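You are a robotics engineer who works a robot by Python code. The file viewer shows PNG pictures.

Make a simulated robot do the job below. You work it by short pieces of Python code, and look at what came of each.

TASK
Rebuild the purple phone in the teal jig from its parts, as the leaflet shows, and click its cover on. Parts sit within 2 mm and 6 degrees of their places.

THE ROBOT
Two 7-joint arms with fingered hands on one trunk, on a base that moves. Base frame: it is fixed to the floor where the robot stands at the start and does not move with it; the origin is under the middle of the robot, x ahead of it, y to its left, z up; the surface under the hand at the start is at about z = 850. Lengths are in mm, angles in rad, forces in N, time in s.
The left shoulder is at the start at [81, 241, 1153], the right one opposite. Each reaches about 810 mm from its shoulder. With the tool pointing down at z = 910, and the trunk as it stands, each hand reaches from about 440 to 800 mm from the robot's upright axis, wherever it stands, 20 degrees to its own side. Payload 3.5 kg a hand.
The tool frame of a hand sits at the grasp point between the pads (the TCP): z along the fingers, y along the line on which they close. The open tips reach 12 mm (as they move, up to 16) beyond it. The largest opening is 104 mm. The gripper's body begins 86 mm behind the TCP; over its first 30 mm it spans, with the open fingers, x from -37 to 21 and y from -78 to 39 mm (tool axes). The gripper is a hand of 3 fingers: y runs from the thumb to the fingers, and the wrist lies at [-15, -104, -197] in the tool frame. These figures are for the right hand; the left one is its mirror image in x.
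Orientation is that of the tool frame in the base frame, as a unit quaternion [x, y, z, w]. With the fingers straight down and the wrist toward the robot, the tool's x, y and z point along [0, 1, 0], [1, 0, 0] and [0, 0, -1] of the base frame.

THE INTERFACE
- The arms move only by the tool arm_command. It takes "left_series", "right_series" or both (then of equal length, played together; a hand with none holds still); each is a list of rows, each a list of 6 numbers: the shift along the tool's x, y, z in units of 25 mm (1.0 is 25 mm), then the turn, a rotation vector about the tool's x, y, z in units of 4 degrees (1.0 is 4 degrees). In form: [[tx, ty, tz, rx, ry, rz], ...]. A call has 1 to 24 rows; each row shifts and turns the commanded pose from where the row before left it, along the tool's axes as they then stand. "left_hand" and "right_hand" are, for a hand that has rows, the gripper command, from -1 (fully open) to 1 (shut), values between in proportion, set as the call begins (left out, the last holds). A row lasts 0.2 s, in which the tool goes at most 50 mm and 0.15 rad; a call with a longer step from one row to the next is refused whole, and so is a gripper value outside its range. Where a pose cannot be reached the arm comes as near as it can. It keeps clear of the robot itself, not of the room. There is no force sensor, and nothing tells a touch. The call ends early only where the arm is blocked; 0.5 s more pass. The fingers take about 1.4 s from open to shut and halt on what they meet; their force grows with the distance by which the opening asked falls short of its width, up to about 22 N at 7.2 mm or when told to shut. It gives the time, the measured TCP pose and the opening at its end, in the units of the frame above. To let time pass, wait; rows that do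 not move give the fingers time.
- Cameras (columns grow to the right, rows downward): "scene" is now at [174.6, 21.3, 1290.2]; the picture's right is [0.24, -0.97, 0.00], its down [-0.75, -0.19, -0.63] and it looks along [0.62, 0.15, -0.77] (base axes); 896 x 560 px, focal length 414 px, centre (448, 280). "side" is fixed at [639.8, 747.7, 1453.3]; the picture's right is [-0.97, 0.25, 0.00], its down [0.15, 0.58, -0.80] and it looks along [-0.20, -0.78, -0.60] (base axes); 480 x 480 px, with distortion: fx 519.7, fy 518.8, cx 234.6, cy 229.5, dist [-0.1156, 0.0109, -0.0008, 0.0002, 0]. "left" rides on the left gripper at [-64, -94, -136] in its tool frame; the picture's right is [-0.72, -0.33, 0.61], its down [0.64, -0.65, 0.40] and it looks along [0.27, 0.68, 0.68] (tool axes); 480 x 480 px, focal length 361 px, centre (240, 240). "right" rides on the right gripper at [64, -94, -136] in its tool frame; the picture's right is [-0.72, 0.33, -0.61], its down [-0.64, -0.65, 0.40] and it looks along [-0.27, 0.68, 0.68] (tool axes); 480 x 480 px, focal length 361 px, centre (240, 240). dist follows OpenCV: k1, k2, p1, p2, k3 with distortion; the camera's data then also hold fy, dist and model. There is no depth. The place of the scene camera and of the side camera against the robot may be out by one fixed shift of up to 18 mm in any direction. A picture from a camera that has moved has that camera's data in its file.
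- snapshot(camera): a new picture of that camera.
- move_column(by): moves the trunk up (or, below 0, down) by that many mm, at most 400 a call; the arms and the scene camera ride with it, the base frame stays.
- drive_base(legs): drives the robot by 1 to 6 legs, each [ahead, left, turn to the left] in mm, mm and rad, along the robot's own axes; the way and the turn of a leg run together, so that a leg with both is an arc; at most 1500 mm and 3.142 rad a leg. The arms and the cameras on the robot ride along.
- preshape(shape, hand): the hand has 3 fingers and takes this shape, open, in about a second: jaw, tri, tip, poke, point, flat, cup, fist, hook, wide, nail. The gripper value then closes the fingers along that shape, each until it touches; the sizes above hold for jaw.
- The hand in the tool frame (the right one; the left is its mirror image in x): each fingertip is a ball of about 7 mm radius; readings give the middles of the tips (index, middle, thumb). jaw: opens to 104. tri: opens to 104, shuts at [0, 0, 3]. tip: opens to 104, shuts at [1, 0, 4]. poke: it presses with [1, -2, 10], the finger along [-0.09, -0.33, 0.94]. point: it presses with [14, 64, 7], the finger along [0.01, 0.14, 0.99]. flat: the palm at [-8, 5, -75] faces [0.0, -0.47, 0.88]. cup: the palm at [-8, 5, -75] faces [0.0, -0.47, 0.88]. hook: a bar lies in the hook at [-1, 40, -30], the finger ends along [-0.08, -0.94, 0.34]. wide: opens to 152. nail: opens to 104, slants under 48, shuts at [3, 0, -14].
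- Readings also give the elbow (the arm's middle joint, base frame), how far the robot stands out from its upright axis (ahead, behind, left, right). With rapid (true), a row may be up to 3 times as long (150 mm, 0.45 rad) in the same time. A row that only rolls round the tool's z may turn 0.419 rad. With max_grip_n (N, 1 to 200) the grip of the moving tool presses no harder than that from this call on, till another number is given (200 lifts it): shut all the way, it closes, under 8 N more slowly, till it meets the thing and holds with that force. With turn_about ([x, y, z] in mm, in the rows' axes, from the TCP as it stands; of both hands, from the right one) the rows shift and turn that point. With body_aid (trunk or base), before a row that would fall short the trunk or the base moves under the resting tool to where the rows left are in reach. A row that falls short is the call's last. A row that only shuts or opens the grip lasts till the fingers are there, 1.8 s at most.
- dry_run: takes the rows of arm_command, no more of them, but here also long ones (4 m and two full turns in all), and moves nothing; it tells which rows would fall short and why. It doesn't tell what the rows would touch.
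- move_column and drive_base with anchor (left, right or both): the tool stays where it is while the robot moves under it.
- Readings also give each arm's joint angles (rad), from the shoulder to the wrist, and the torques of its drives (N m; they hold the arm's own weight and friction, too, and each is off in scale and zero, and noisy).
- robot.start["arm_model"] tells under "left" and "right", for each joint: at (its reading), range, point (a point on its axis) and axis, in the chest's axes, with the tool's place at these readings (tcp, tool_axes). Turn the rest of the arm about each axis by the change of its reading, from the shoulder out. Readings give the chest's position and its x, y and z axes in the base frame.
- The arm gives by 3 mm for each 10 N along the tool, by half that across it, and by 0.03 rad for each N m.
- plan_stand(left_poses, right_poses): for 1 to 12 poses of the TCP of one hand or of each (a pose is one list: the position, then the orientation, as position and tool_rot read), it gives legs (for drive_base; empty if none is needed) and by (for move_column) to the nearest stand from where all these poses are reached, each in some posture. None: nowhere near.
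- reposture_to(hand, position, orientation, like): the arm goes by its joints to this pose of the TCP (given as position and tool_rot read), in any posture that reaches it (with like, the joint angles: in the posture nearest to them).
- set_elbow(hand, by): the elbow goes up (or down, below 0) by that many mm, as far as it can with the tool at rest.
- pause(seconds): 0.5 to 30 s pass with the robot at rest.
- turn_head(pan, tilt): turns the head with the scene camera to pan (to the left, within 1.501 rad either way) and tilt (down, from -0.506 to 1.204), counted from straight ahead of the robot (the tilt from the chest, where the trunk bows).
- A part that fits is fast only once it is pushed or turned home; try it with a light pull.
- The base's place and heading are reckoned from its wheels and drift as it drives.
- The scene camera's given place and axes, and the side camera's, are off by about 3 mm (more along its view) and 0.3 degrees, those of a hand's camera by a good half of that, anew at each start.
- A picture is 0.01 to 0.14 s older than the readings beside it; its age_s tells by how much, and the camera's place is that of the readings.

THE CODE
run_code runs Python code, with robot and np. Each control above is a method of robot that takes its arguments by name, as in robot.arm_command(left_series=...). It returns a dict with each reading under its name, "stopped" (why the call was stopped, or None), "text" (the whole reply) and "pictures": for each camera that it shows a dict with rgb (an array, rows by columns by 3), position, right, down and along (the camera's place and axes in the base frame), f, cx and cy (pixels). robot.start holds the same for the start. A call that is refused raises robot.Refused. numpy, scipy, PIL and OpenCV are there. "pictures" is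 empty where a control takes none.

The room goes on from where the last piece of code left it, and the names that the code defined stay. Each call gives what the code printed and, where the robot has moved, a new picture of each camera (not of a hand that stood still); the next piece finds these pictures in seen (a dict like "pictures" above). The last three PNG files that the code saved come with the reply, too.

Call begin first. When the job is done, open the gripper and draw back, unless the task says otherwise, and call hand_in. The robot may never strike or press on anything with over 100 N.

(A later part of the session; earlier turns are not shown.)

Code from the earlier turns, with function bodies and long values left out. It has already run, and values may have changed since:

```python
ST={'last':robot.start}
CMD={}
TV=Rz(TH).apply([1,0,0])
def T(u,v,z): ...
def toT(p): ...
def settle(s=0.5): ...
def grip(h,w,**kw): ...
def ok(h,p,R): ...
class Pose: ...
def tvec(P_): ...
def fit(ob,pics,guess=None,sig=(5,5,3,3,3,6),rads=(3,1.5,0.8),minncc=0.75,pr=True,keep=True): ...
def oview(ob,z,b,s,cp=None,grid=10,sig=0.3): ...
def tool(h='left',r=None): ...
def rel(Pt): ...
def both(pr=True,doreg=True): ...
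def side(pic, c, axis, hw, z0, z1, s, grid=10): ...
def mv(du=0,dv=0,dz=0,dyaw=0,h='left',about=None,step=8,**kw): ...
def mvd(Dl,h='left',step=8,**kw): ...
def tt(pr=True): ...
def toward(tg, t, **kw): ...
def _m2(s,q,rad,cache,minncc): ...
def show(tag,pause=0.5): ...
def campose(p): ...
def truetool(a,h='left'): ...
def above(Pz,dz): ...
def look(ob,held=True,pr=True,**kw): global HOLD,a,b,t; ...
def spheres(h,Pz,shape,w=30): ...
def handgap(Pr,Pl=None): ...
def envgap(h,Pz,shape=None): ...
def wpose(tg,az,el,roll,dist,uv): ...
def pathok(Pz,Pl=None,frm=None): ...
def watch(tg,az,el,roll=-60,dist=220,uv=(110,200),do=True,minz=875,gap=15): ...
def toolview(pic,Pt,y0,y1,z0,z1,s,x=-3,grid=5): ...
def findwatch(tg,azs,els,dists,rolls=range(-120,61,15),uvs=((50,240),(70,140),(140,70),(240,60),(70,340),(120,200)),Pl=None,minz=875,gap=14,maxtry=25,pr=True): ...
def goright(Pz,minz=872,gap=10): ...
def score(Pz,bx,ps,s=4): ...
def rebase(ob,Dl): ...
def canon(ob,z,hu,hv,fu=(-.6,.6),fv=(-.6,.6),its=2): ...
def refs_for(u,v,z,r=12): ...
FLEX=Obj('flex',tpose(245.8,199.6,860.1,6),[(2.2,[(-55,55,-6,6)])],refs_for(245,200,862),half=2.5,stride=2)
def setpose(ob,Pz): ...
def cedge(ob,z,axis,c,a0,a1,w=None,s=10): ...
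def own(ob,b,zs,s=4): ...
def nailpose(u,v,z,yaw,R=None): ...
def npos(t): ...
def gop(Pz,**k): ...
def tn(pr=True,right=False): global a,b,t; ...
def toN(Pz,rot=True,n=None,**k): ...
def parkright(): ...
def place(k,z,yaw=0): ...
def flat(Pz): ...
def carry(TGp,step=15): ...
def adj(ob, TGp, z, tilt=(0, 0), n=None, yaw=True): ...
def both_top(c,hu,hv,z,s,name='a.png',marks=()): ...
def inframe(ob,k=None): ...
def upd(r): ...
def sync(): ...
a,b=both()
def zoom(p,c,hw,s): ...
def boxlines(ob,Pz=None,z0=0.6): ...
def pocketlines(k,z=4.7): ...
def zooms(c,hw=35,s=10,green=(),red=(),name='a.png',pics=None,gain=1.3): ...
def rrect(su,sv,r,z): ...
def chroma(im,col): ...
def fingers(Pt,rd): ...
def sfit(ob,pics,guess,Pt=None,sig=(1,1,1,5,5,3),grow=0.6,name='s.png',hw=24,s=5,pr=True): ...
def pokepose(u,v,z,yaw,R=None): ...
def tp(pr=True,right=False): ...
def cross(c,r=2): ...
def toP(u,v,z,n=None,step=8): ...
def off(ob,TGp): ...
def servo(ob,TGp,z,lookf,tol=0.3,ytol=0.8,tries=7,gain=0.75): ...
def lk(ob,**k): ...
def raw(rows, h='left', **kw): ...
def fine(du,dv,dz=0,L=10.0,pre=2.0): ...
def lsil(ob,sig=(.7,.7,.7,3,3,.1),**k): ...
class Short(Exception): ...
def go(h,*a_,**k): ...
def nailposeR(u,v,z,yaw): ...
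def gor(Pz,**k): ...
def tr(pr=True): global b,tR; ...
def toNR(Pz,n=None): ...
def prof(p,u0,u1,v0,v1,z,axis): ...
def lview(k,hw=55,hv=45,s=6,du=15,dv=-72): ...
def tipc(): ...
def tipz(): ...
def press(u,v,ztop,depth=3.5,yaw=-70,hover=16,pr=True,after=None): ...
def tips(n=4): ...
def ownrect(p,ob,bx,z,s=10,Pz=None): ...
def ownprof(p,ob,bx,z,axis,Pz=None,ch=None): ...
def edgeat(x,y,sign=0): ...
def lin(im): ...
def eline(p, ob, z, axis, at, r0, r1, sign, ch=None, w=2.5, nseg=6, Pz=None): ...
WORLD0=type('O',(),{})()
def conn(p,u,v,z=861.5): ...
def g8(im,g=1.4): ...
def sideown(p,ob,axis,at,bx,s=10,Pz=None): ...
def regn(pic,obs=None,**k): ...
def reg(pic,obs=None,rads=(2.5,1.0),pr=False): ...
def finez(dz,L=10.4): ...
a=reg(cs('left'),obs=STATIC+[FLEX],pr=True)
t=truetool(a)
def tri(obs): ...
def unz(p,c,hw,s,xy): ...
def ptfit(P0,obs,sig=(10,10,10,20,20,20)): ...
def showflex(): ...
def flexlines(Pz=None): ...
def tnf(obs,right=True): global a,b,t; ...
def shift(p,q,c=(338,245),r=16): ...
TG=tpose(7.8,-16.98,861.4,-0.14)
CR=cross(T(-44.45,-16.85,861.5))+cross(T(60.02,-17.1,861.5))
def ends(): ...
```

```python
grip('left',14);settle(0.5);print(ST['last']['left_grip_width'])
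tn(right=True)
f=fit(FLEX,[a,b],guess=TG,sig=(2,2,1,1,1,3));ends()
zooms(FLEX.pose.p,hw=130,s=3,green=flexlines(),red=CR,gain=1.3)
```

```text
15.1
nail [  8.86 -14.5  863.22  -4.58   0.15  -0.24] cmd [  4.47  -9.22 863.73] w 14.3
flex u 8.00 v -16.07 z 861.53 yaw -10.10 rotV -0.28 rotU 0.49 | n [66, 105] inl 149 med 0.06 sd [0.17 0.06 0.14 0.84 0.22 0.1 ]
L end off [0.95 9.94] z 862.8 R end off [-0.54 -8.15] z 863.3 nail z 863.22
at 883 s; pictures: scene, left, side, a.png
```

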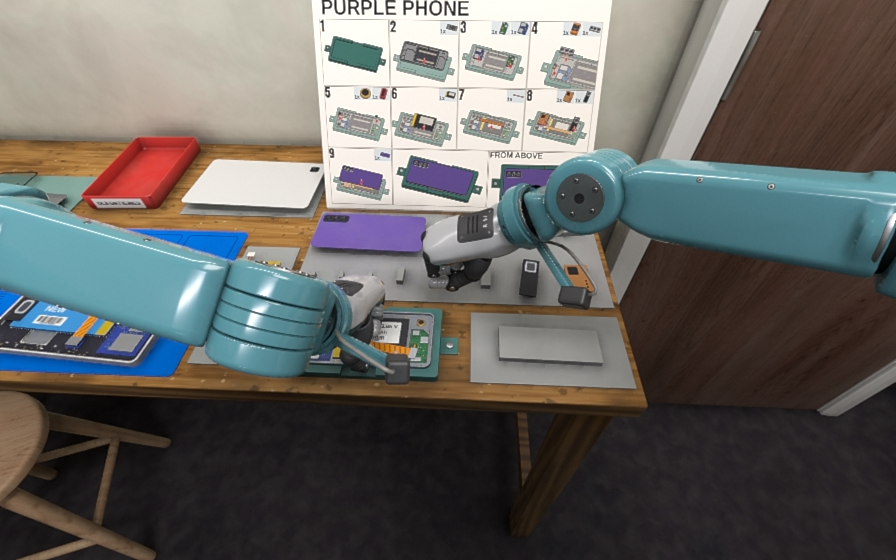

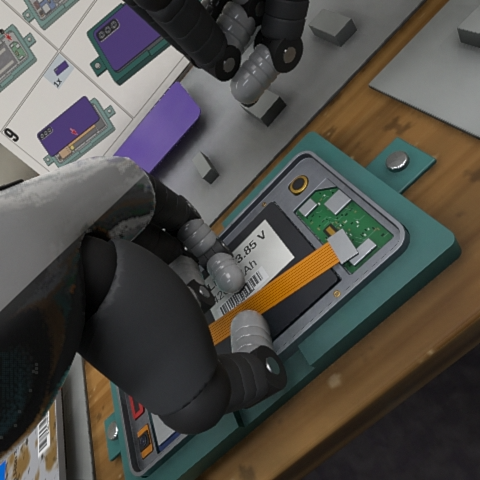

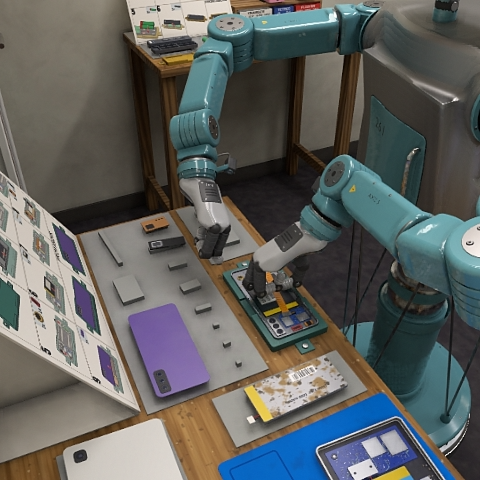

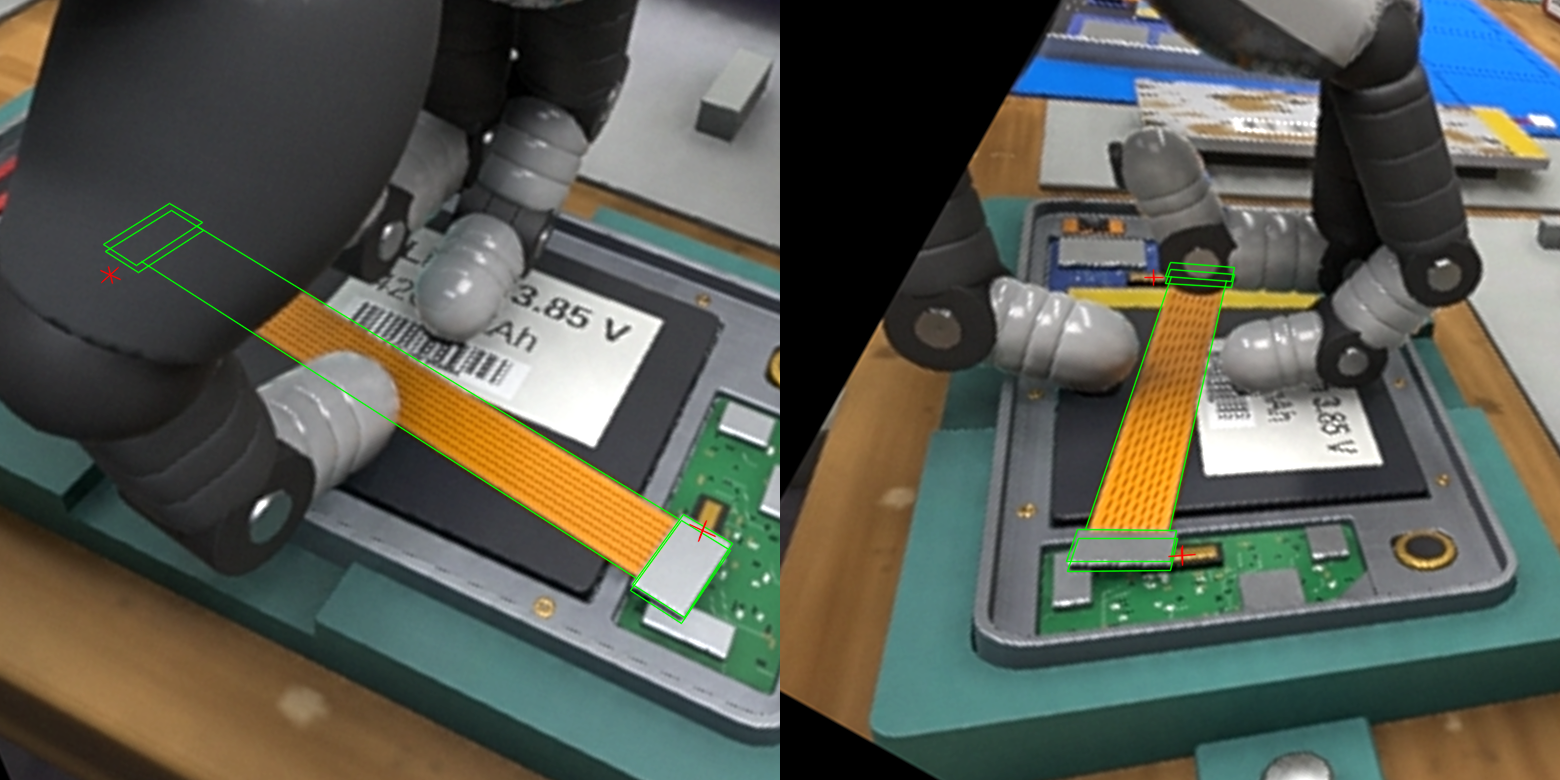

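```python
raw([[0,0,-6.24,0,0,0]])
grip('left',10);settle()
def fl(pr=True):
    tn(False,right=True);fit(FLEX,[a,b],guess=flat(FLEX.pose),sig=(2,2,0.3,0.3,0.3,2),pr=pr);ends()
def vat(u):
    f_=tvec(FLEX.pose);return f_[1]+np.tan(np.radians(f_[3]))*(u-f_[0])
def vtg(u): return -16.98-0.0024*(u-7.8)
fl()
u1=-32.
Pq=nailpose(u1,vat(u1),863.2,-6)
toN(above(Pq,6));fl();print(npos(t),vat(u1),ST['last']['left_grip_width'])
zooms(T(u1,vat(u1),865),hw=45,s=8,green=flexlines(),gain=1.3)
```

```text
flex u 7.94 v -16.10 z 861.44 yaw -10.14 rotV -0.33 rotU 0.03 | n [61, 132] inl 176 med 0.05 sd [0.15 0.04 0.07 0.29 0.08 0.09]
L end off [0.9  9.96] z 862.6 R end off [-0.61 -8.21] z 863.2 nail z 868.80
flex u 7.88 v -16.12 z 861.49 yaw -10.12 rotV -0.23 rotU 0.00 | n [102, 125] inl 206 med 0.04 sd [0.12 0.03 0.06 0.29 0.08 0.07]
L end off [0.84 9.92] z 862.8 R end off [-0.66 -8.2 ] z 863.2 nail z 869.23
[-31.83  -9.78 869.23  -5.9   -0.16   0.11] -9.003662922781805 10.0
at 887 s; pictures: scene, left, side, a.png
```

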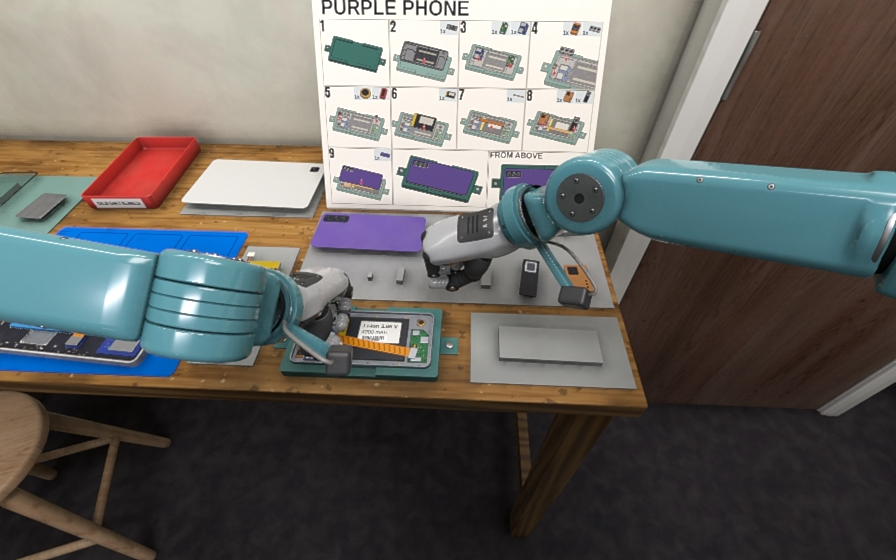

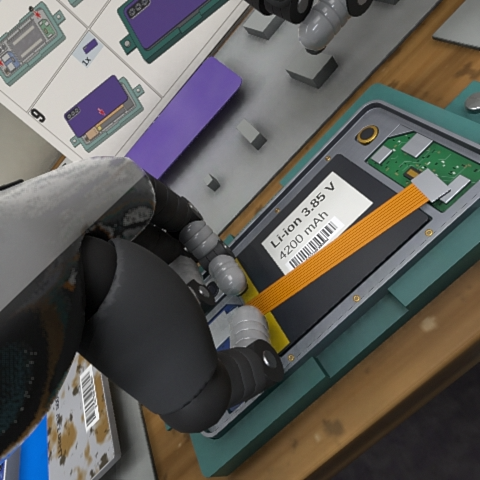

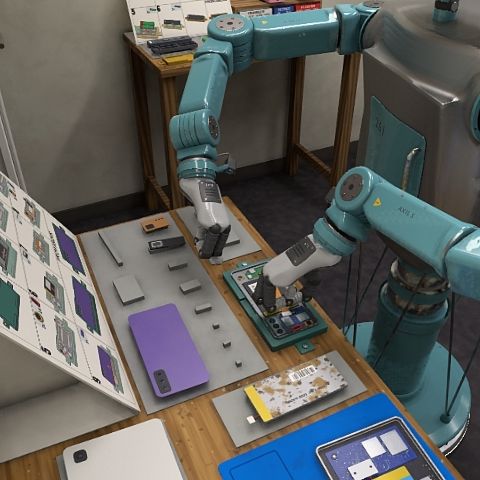

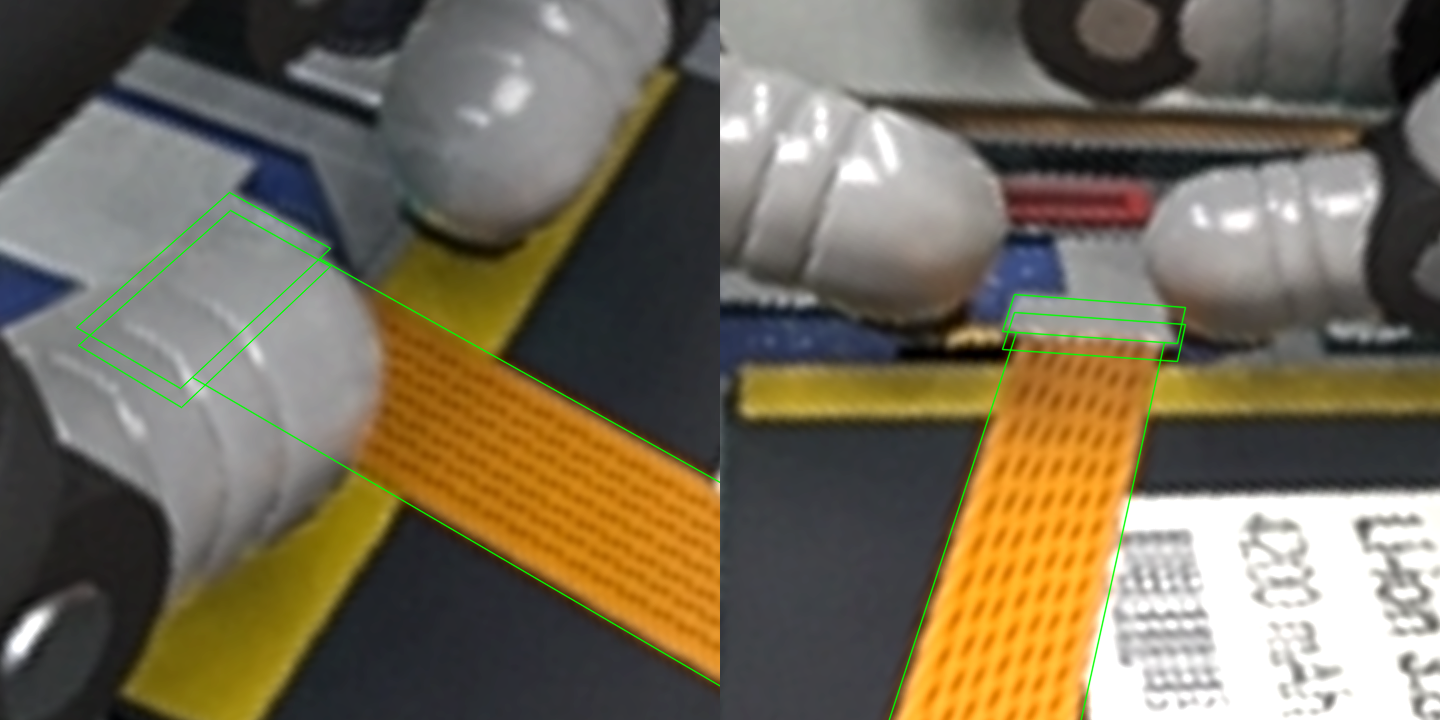

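```python
toN(nailpose(u1,vat(u1)-0.3,863.2,-6),rot=False,n=2);fl();print(npos(t))
raw([[0,-1.04,0,0,0,0]]*4);fl();print(npos(t),vat(u1),vtg(u1))
zooms(T(u1,vat(u1),865),hw=45,s=8,green=flexlines(),gain=1.3)
```

```text
flex u 7.92 v -16.12 z 861.49 yaw -10.15 rotV -0.30 rotU -0.01 | n [105, 125] inl 208 med 0.05 sd [0.12 0.03 0.06 0.29 0.08 0.07]
L end off [0.88 9.94] z 862.7 R end off [-0.63 -8.24] z 863.3 nail z 863.47
[-31.74  -9.17 863.47  -5.9   -0.16   0.09]
flex u 7.79 v -17.03 z 861.45 yaw -9.08 rotV -0.30 rotU -0.03 | n [102, 109] inl 199 med 0.04 sd [0.12 0.03 0.06 0.29 0.09 0.07]
L end off [0.59 8.07] z 862.7 R end off [-0.6  -8.18] z 863.2 nail z 863.54
[-32.6  -12.79 863.54  -5.89  -0.16   0.1 ] -10.672456278931781 -16.88448
at 890 s; pictures: scene, left, side, a.png
```

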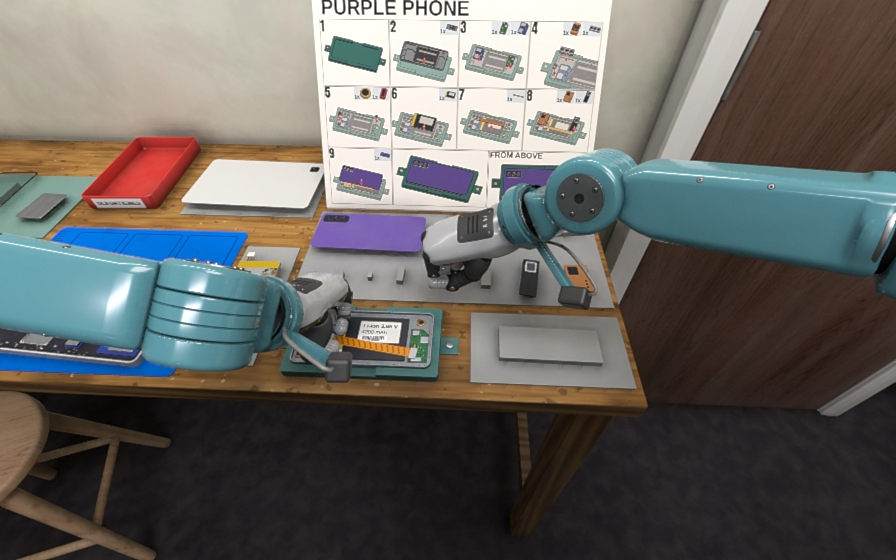

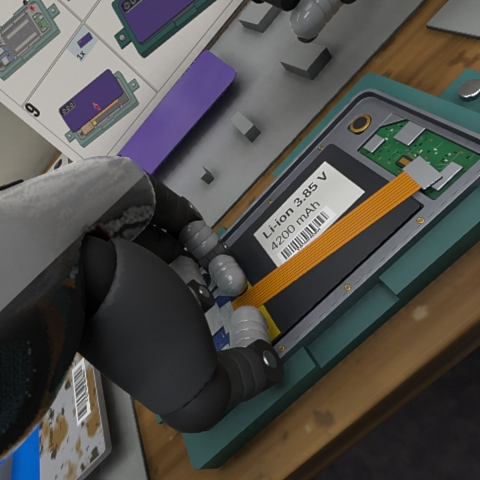

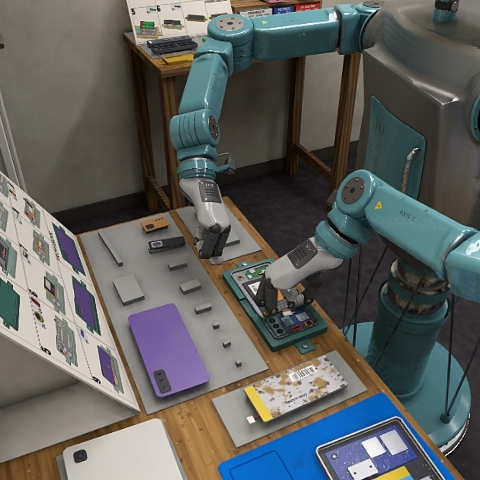

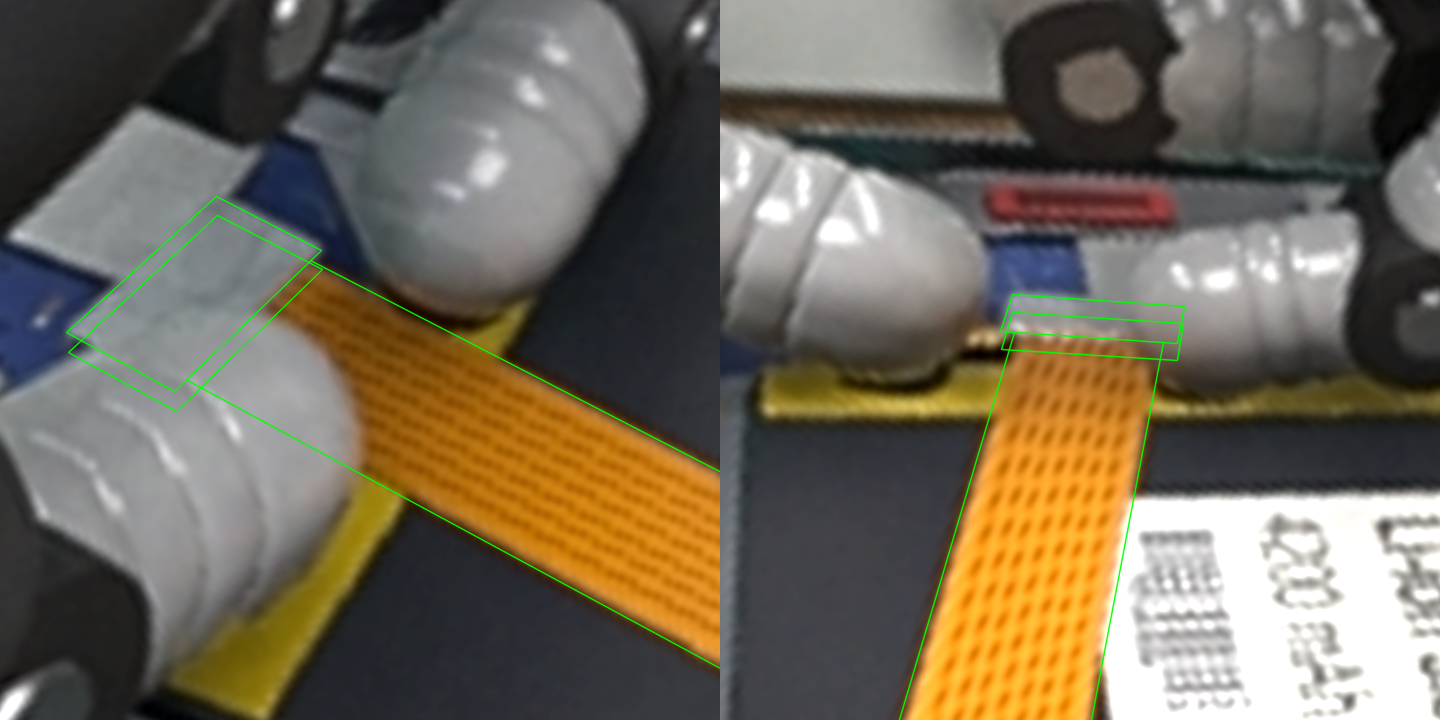

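```python
def Loff(): return toT(FLEX.pose([-52.3,0,1.5]))[:2]-[-44.45,-16.85]
def Roff(): return toT(FLEX.pose([52.3,0,1.5]))[:2]-[60.02,-17.1]
raw([[0,-1.04,0,0,0,0]]*4);fl(False)
for i in range(5):
    if Loff()[1]<0.6:break
    raw([[0,-1.04,0,0,0,0]]);fl(False)
print(npos(t))
zooms(FLEX.pose.p,hw=130,s=3,green=flexlines(),red=CR,gain=1.3)
```

```text
L end off [-0.25  2.55] z 862.9 R end off [-0.67 -7.93] z 863.2 nail z 863.67
L end off [-0.15  1.91] z 862.8 R end off [-0.52 -7.99] z 863.2 nail z 863.79
L end off [0.01 0.97] z 862.7 R end off [-0.37 -9.15] z 863.2 nail z 863.34
L end off [-0.56  0.14] z 862.7 R end off [-0.92 -9.72] z 863.2 nail z 863.80
[-32.9  -20.43 863.8   -5.89  -0.21   0.16]
at 895 s; pictures: scene, left, side, a.png
```

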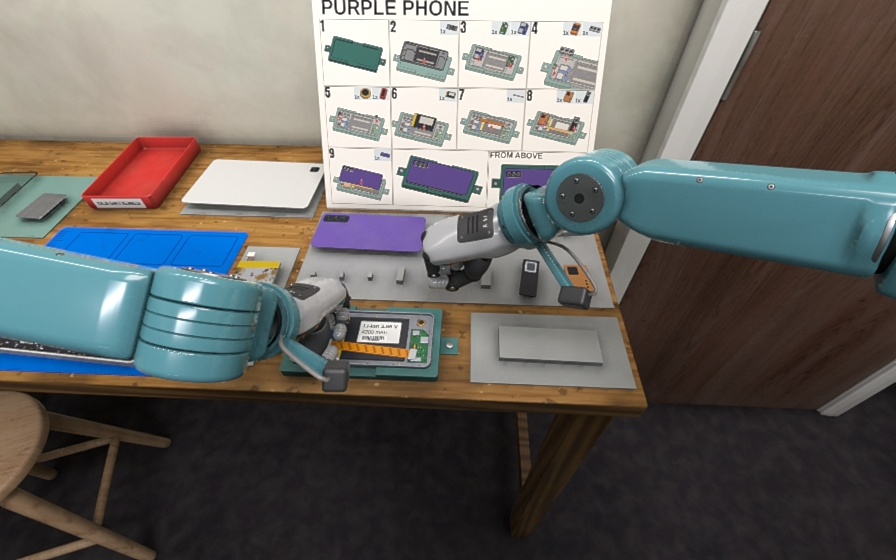

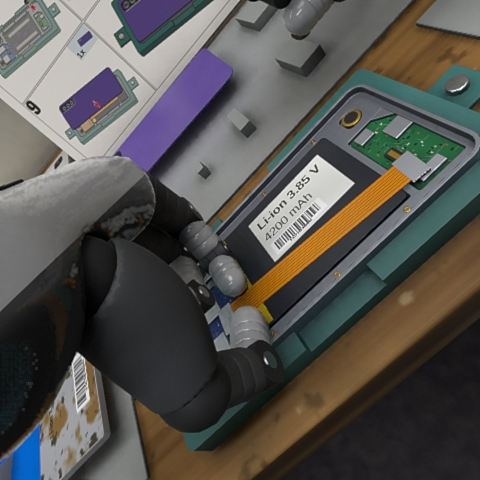

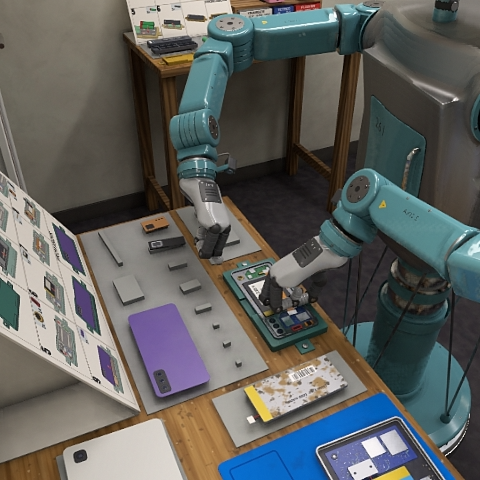

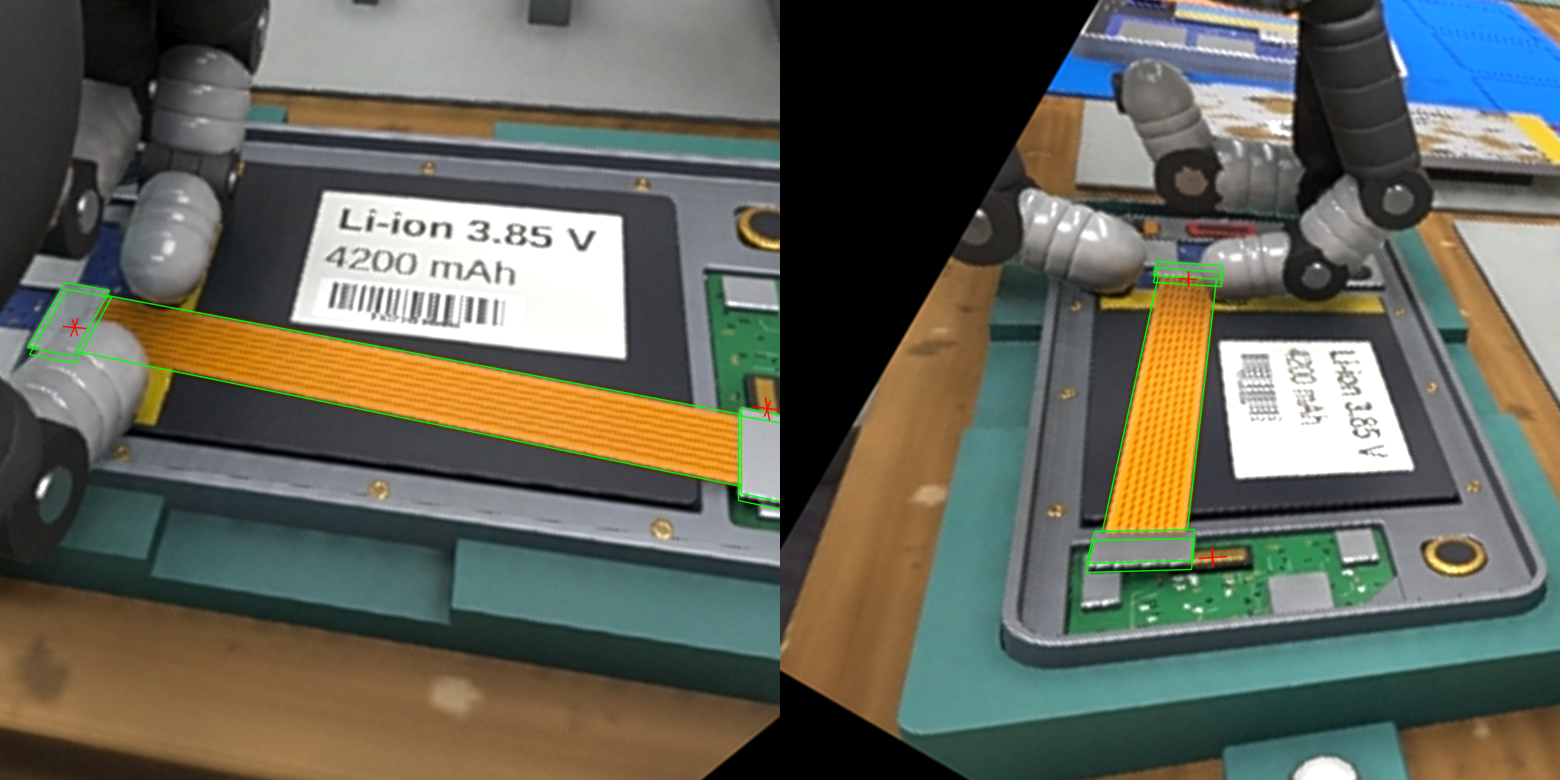

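```python
raw([[0,1.04,0,0,0,0],[0,0,-6.24,0,0,0],[0,0,-12,0,0,0]])
grip('left',-5,max_grip_n=3)
u2=36.
Pq=nailpose(u2,vat(u2)-5.9-4.5-1.8,863.2,-92);print(npos(Pq),handgap(Pose(*CMD['right']),above(Pq,15)),handgap(Pose(*CMD['right']),Pose(Pq.p+10*TV,Pq.R)),ok('left',above(Pq,15).p,Pq.R))
```

```text
[ 36.   -36.78 863.2  -92.     0.     0.  ] 41.00883359916422 35.35549112476539 ok
at 897 s; pictures: scene, left, side
```

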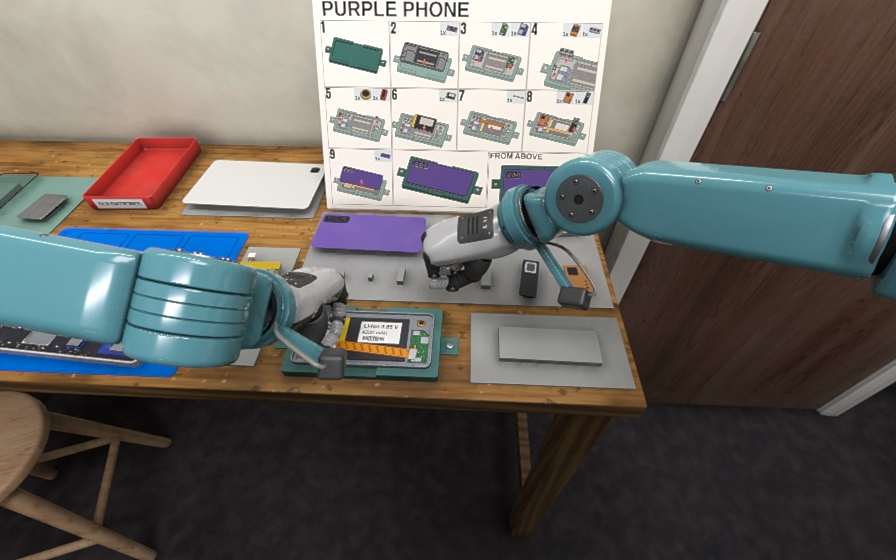

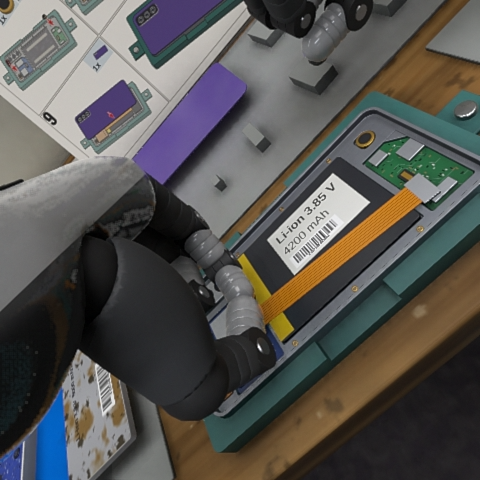

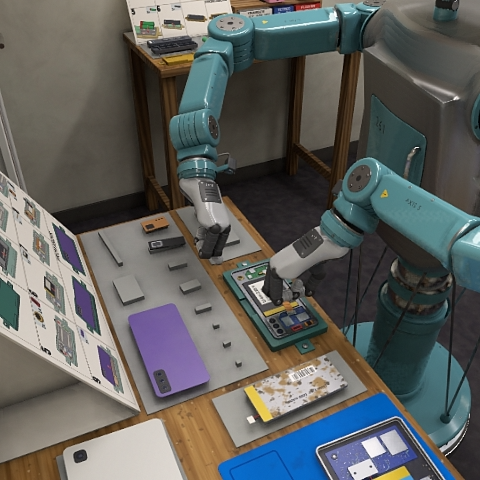

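```python
gop(above(Pq,18));tn()
toN(above(Pq,6));fl();print(npos(t))
zooms(T(u2,-33,865),hw=45,s=8,green=flexlines(),gain=1.3)
```

```text
nail [ 41.14 -39.64 880.61 -90.93  -0.17   0.04] cmd [ 36.   -36.78 881.2 ] w 0.1
flex u 6.28 v -20.62 z 861.49 yaw -5.86 rotV -0.05 rotU -0.01 | n [31, 19] inl 49 med 0.03 sd [0.84 0.13 0.26 0.3  0.28 0.23]
L end off [-1.3   1.57] z 862.9 R end off [-1.72 -8.87] z 863.0 nail z 868.97
[ 35.8  -37.2  868.97 -91.95   0.28  -0.01]
at 902 s; pictures: scene, left, side, a.png
```

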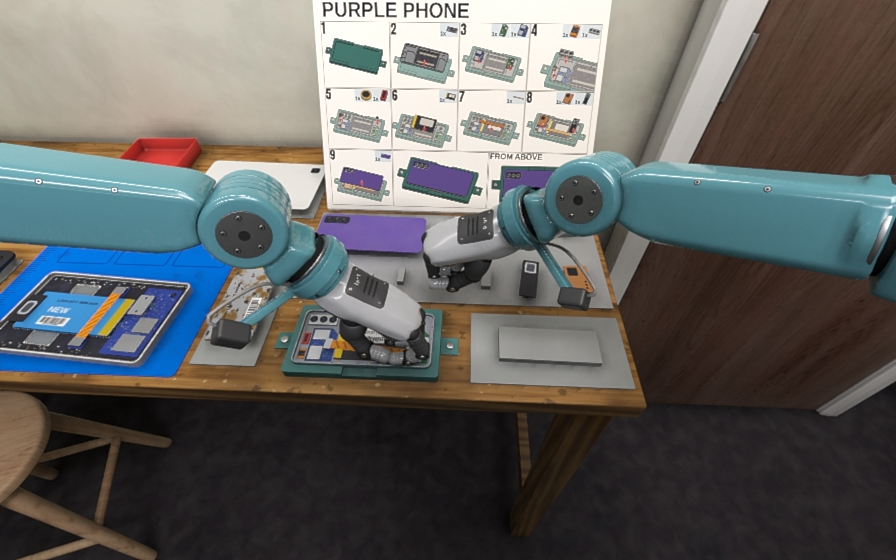

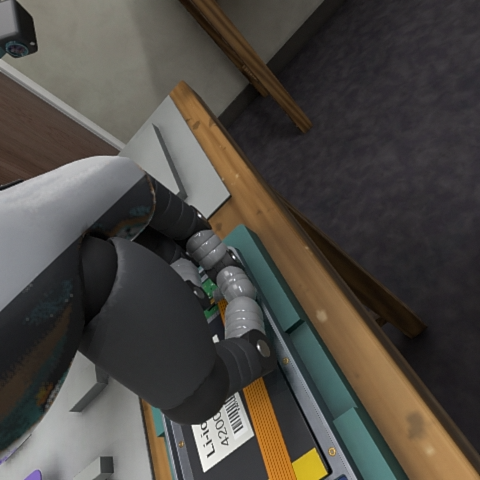

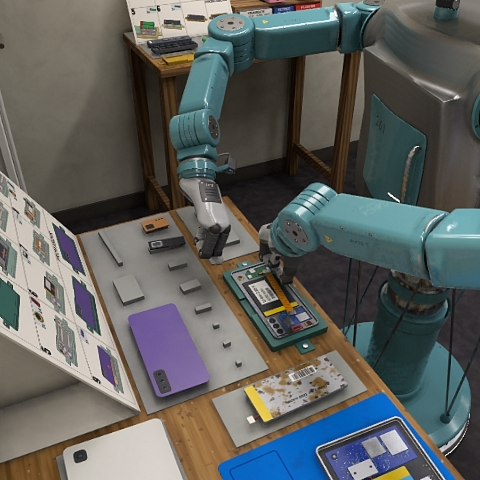

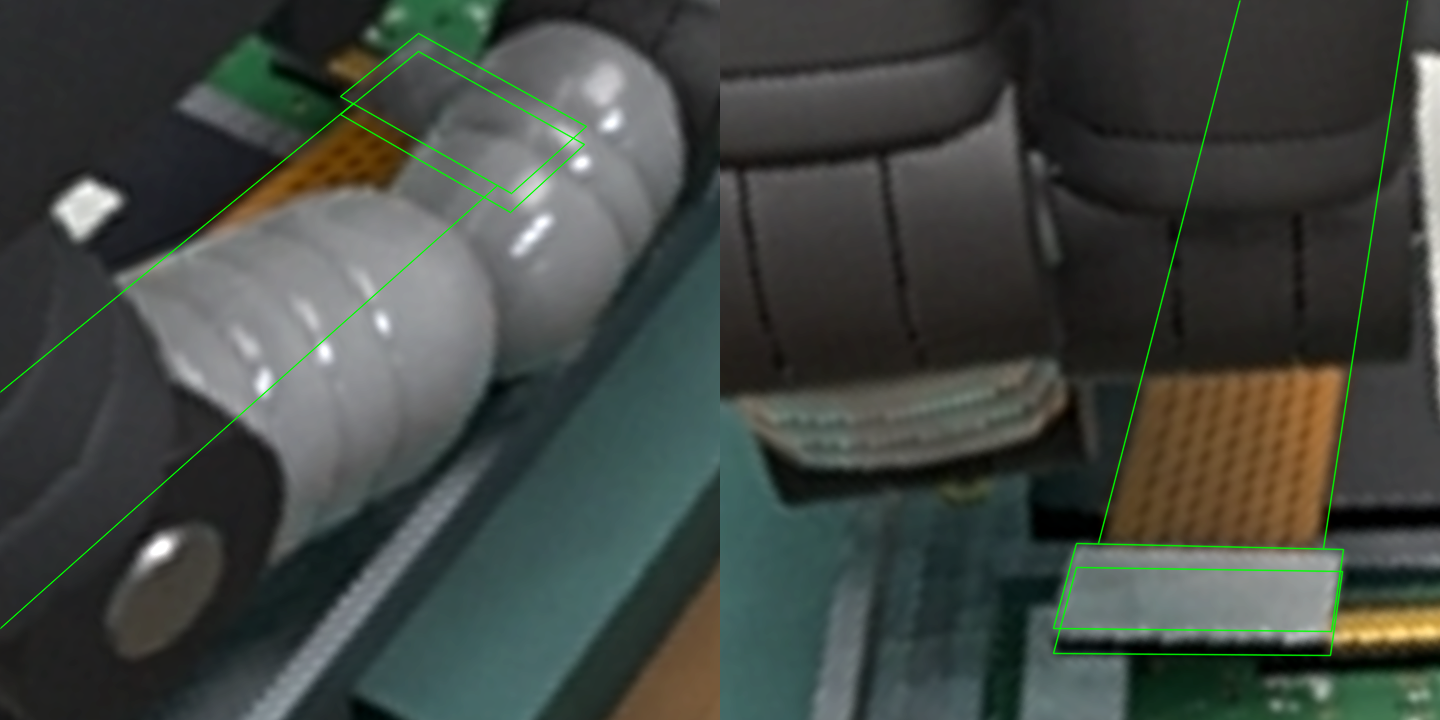

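```python
OR=np.array([1,0.2,-1.2])
def bandv(p,u0,u1,vc,z=863.7):
    lo=edgeat(*ownprof(p,WORLD0,(u0,u1,vc-9,vc-2.5),z,'v',None,OR),1);hi=edgeat(*ownprof(p,WORLD0,(u0,u1,vc+2.5,vc+9),z,'v',None,OR),-1)
    return round((lo+hi)/2,2),round(hi-lo,2)
def rep(vr):
    tn(False,right=True);r=bandv(b,50,54,vr);l=bandv(a,-28,-22,-18)
    print('nail',npos(t)[:3],'band@52',r,'target %.2f'%vtg(52),'band@-25',l,'target %.2f'%vtg(-25));return r[0]
vr=rep(-25.5)
toN(nailpose(u2,-36.5,863.25,-92),rot=False,n=2);vr=rep(vr)
raw([[1.04,0,0,0,0,0]]*3);vr=rep(vr+1)
zooms(T(u2+10,-28,865),hw=45,s=8,gain=1.3)
```

```text
nail [ 35.89 -37.16 868.99] band@52 (-25.34, 11.46) target -17.09 band@-25 (-17.57, 11.37) target -16.90
nail [ 36.19 -35.66 863.37] band@52 (-25.05, 10.15) target -17.09 band@-25 (-17.96, 11.32) target -16.90
nail [ 35.8  -33.11 863.25] band@52 (-23.64, 7.36) target -17.09 band@-25 (-17.93, 11.39) target -16.90
at 905 s; pictures: scene, left, side, a.png
```

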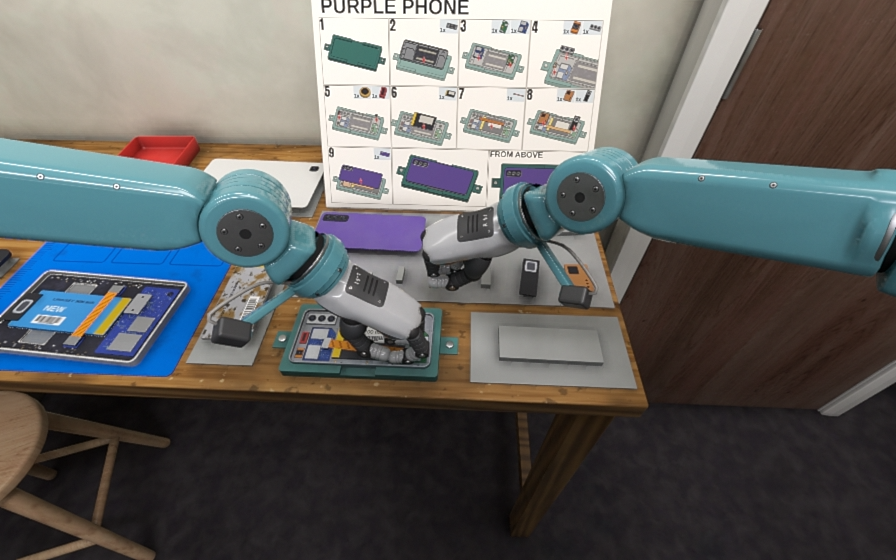

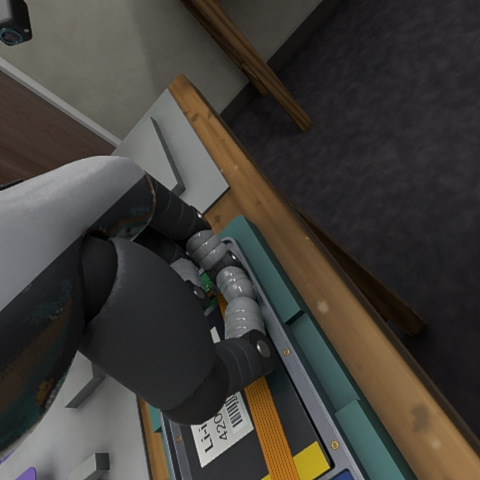

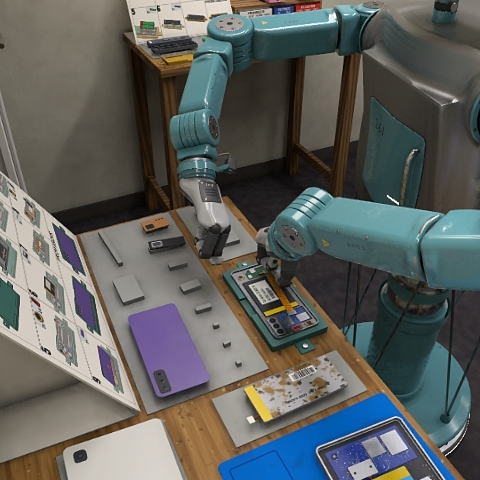

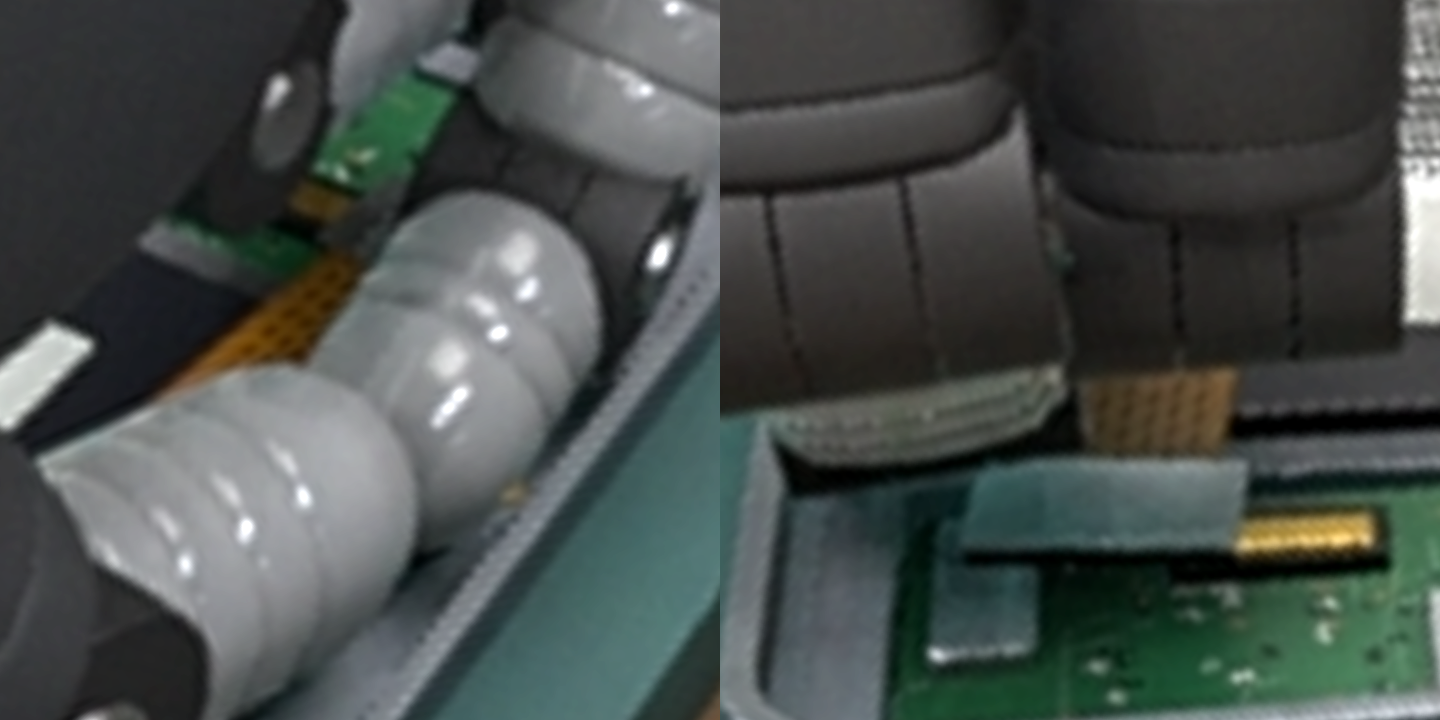

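```python
def faredge(p,u0,u1,z=863.7,lo=-23,hi=-8): return edgeat(*ownprof(p,WORLD0,(u0,u1,lo,hi),z,'v',None,OR),-1)
def rep():
    tn(False,right=True);r=faredge(b,50,54)-5.72;l=bandv(a,-28,-22,-17.5)
    print('nail',npos(t)[:3],'band@52 %.2f'%r,'target %.2f'%vtg(52),'band@-25',l,'target %.2f'%vtg(-25));return r
for i in range(3):
    raw([[1.04,0,0,0,0,0]]);vr=rep()
zooms(T(u2+10,-28,865),hw=45,s=8,gain=1.3)
```

```text
nail [ 35.69 -32.12 863.43] band@52 -25.61 target -17.09 band@-25 (-17.87, 11.32) target -16.90
nail [ 35.73 -31.2  863.39] band@52 -25.74 target -17.09 band@-25 (-17.93, 11.31) target -16.90
nail [ 35.72 -30.25 863.49] band@52 -25.71 target -17.09 band@-25 (-17.93, 11.35) target -16.90
at 909 s; pictures: scene, side, a.png
```

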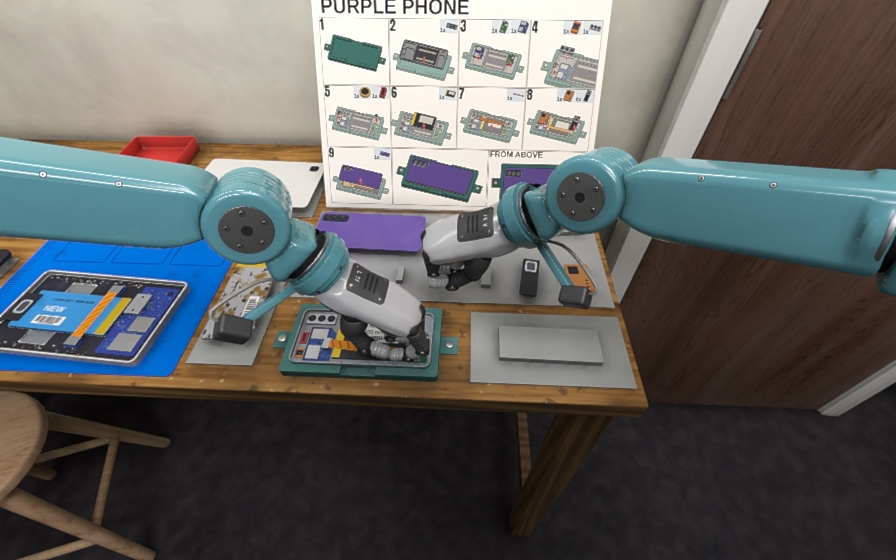

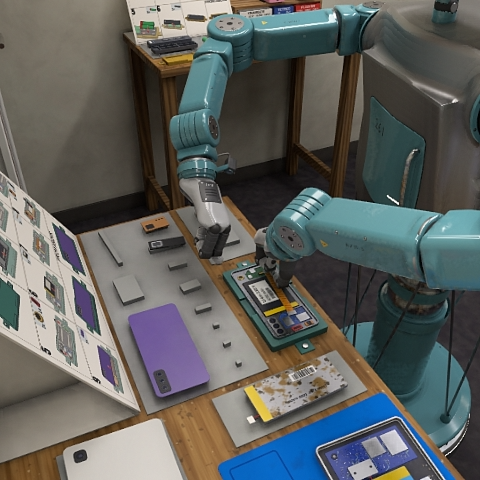

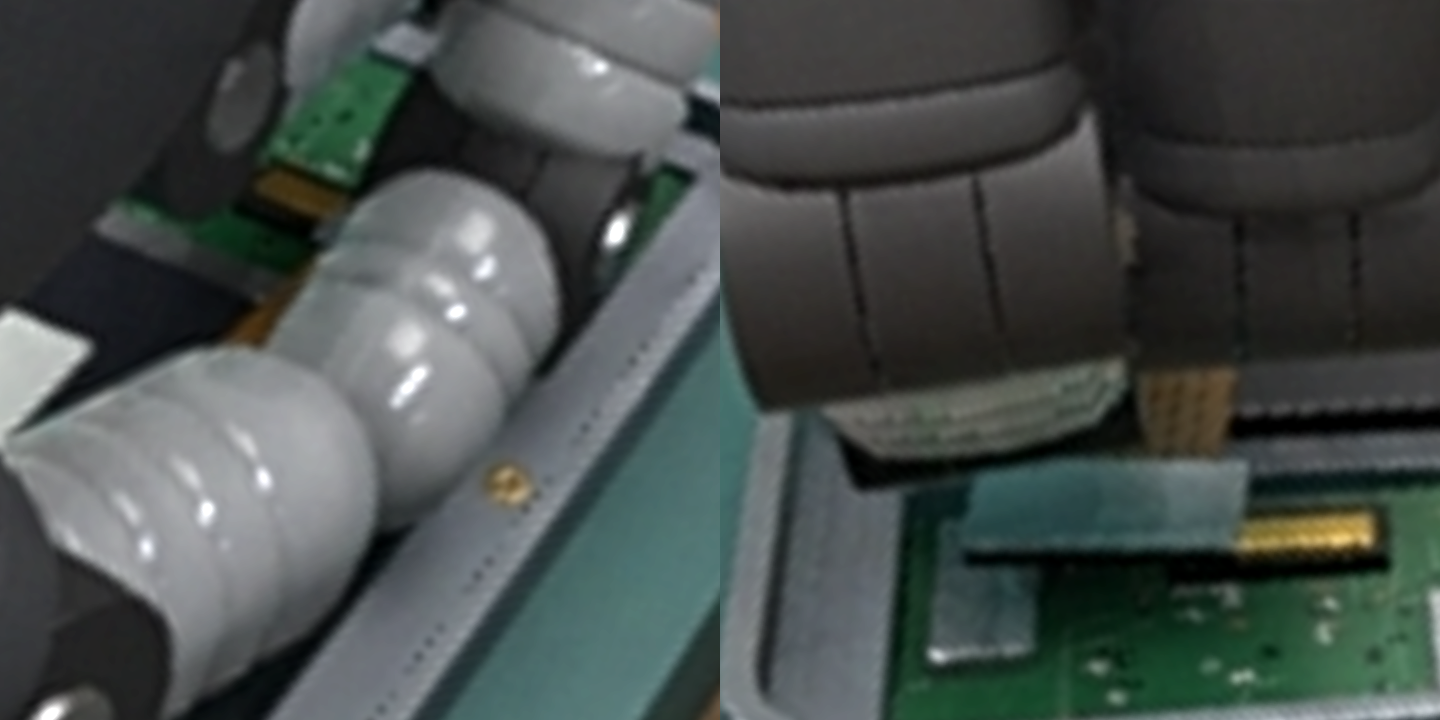

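```python
raw([[0,0,-1.04,0,0,0],[-3.12,0,0,0,0,0],[-3.12,0,0,0,0,0],[0,0,1.04,0,0,0],[0,0,1.04,0,0,0]]);vr=rep()
raw([[1.04,0,0,0,0,0]]*2);vr=rep()
for i in range(3):
    raw([[1.04,0,0,0,0,0]]);vr=rep()
zooms(T(u2+10,-28,865),hw=45,s=8,gain=1.3)
```

```text
nail [ 35.88 -35.58 863.33] band@52 -25.76 target -17.09 band@-25 (-17.91, 11.37) target -16.90
nail [ 35.11 -34.63 862.53] band@52 -25.70 target -17.09 band@-25 (-17.96, 11.37) target -16.90
nail [ 35.95 -34.   862.43] band@52 -25.51 target -17.09 band@-25 (-17.82, 11.31) target -16.90
nail [ 35.9  -32.46 862.69] band@52 -25.42 target -17.09 band@-25 (-17.69, 11.42) target -16.90
nail [ 35.99 -31.89 862.66] band@52 -24.81 target -17.09 band@-25 (-17.37, 11.36) target -16.90
at 914 s; pictures: scene, side, a.png
```

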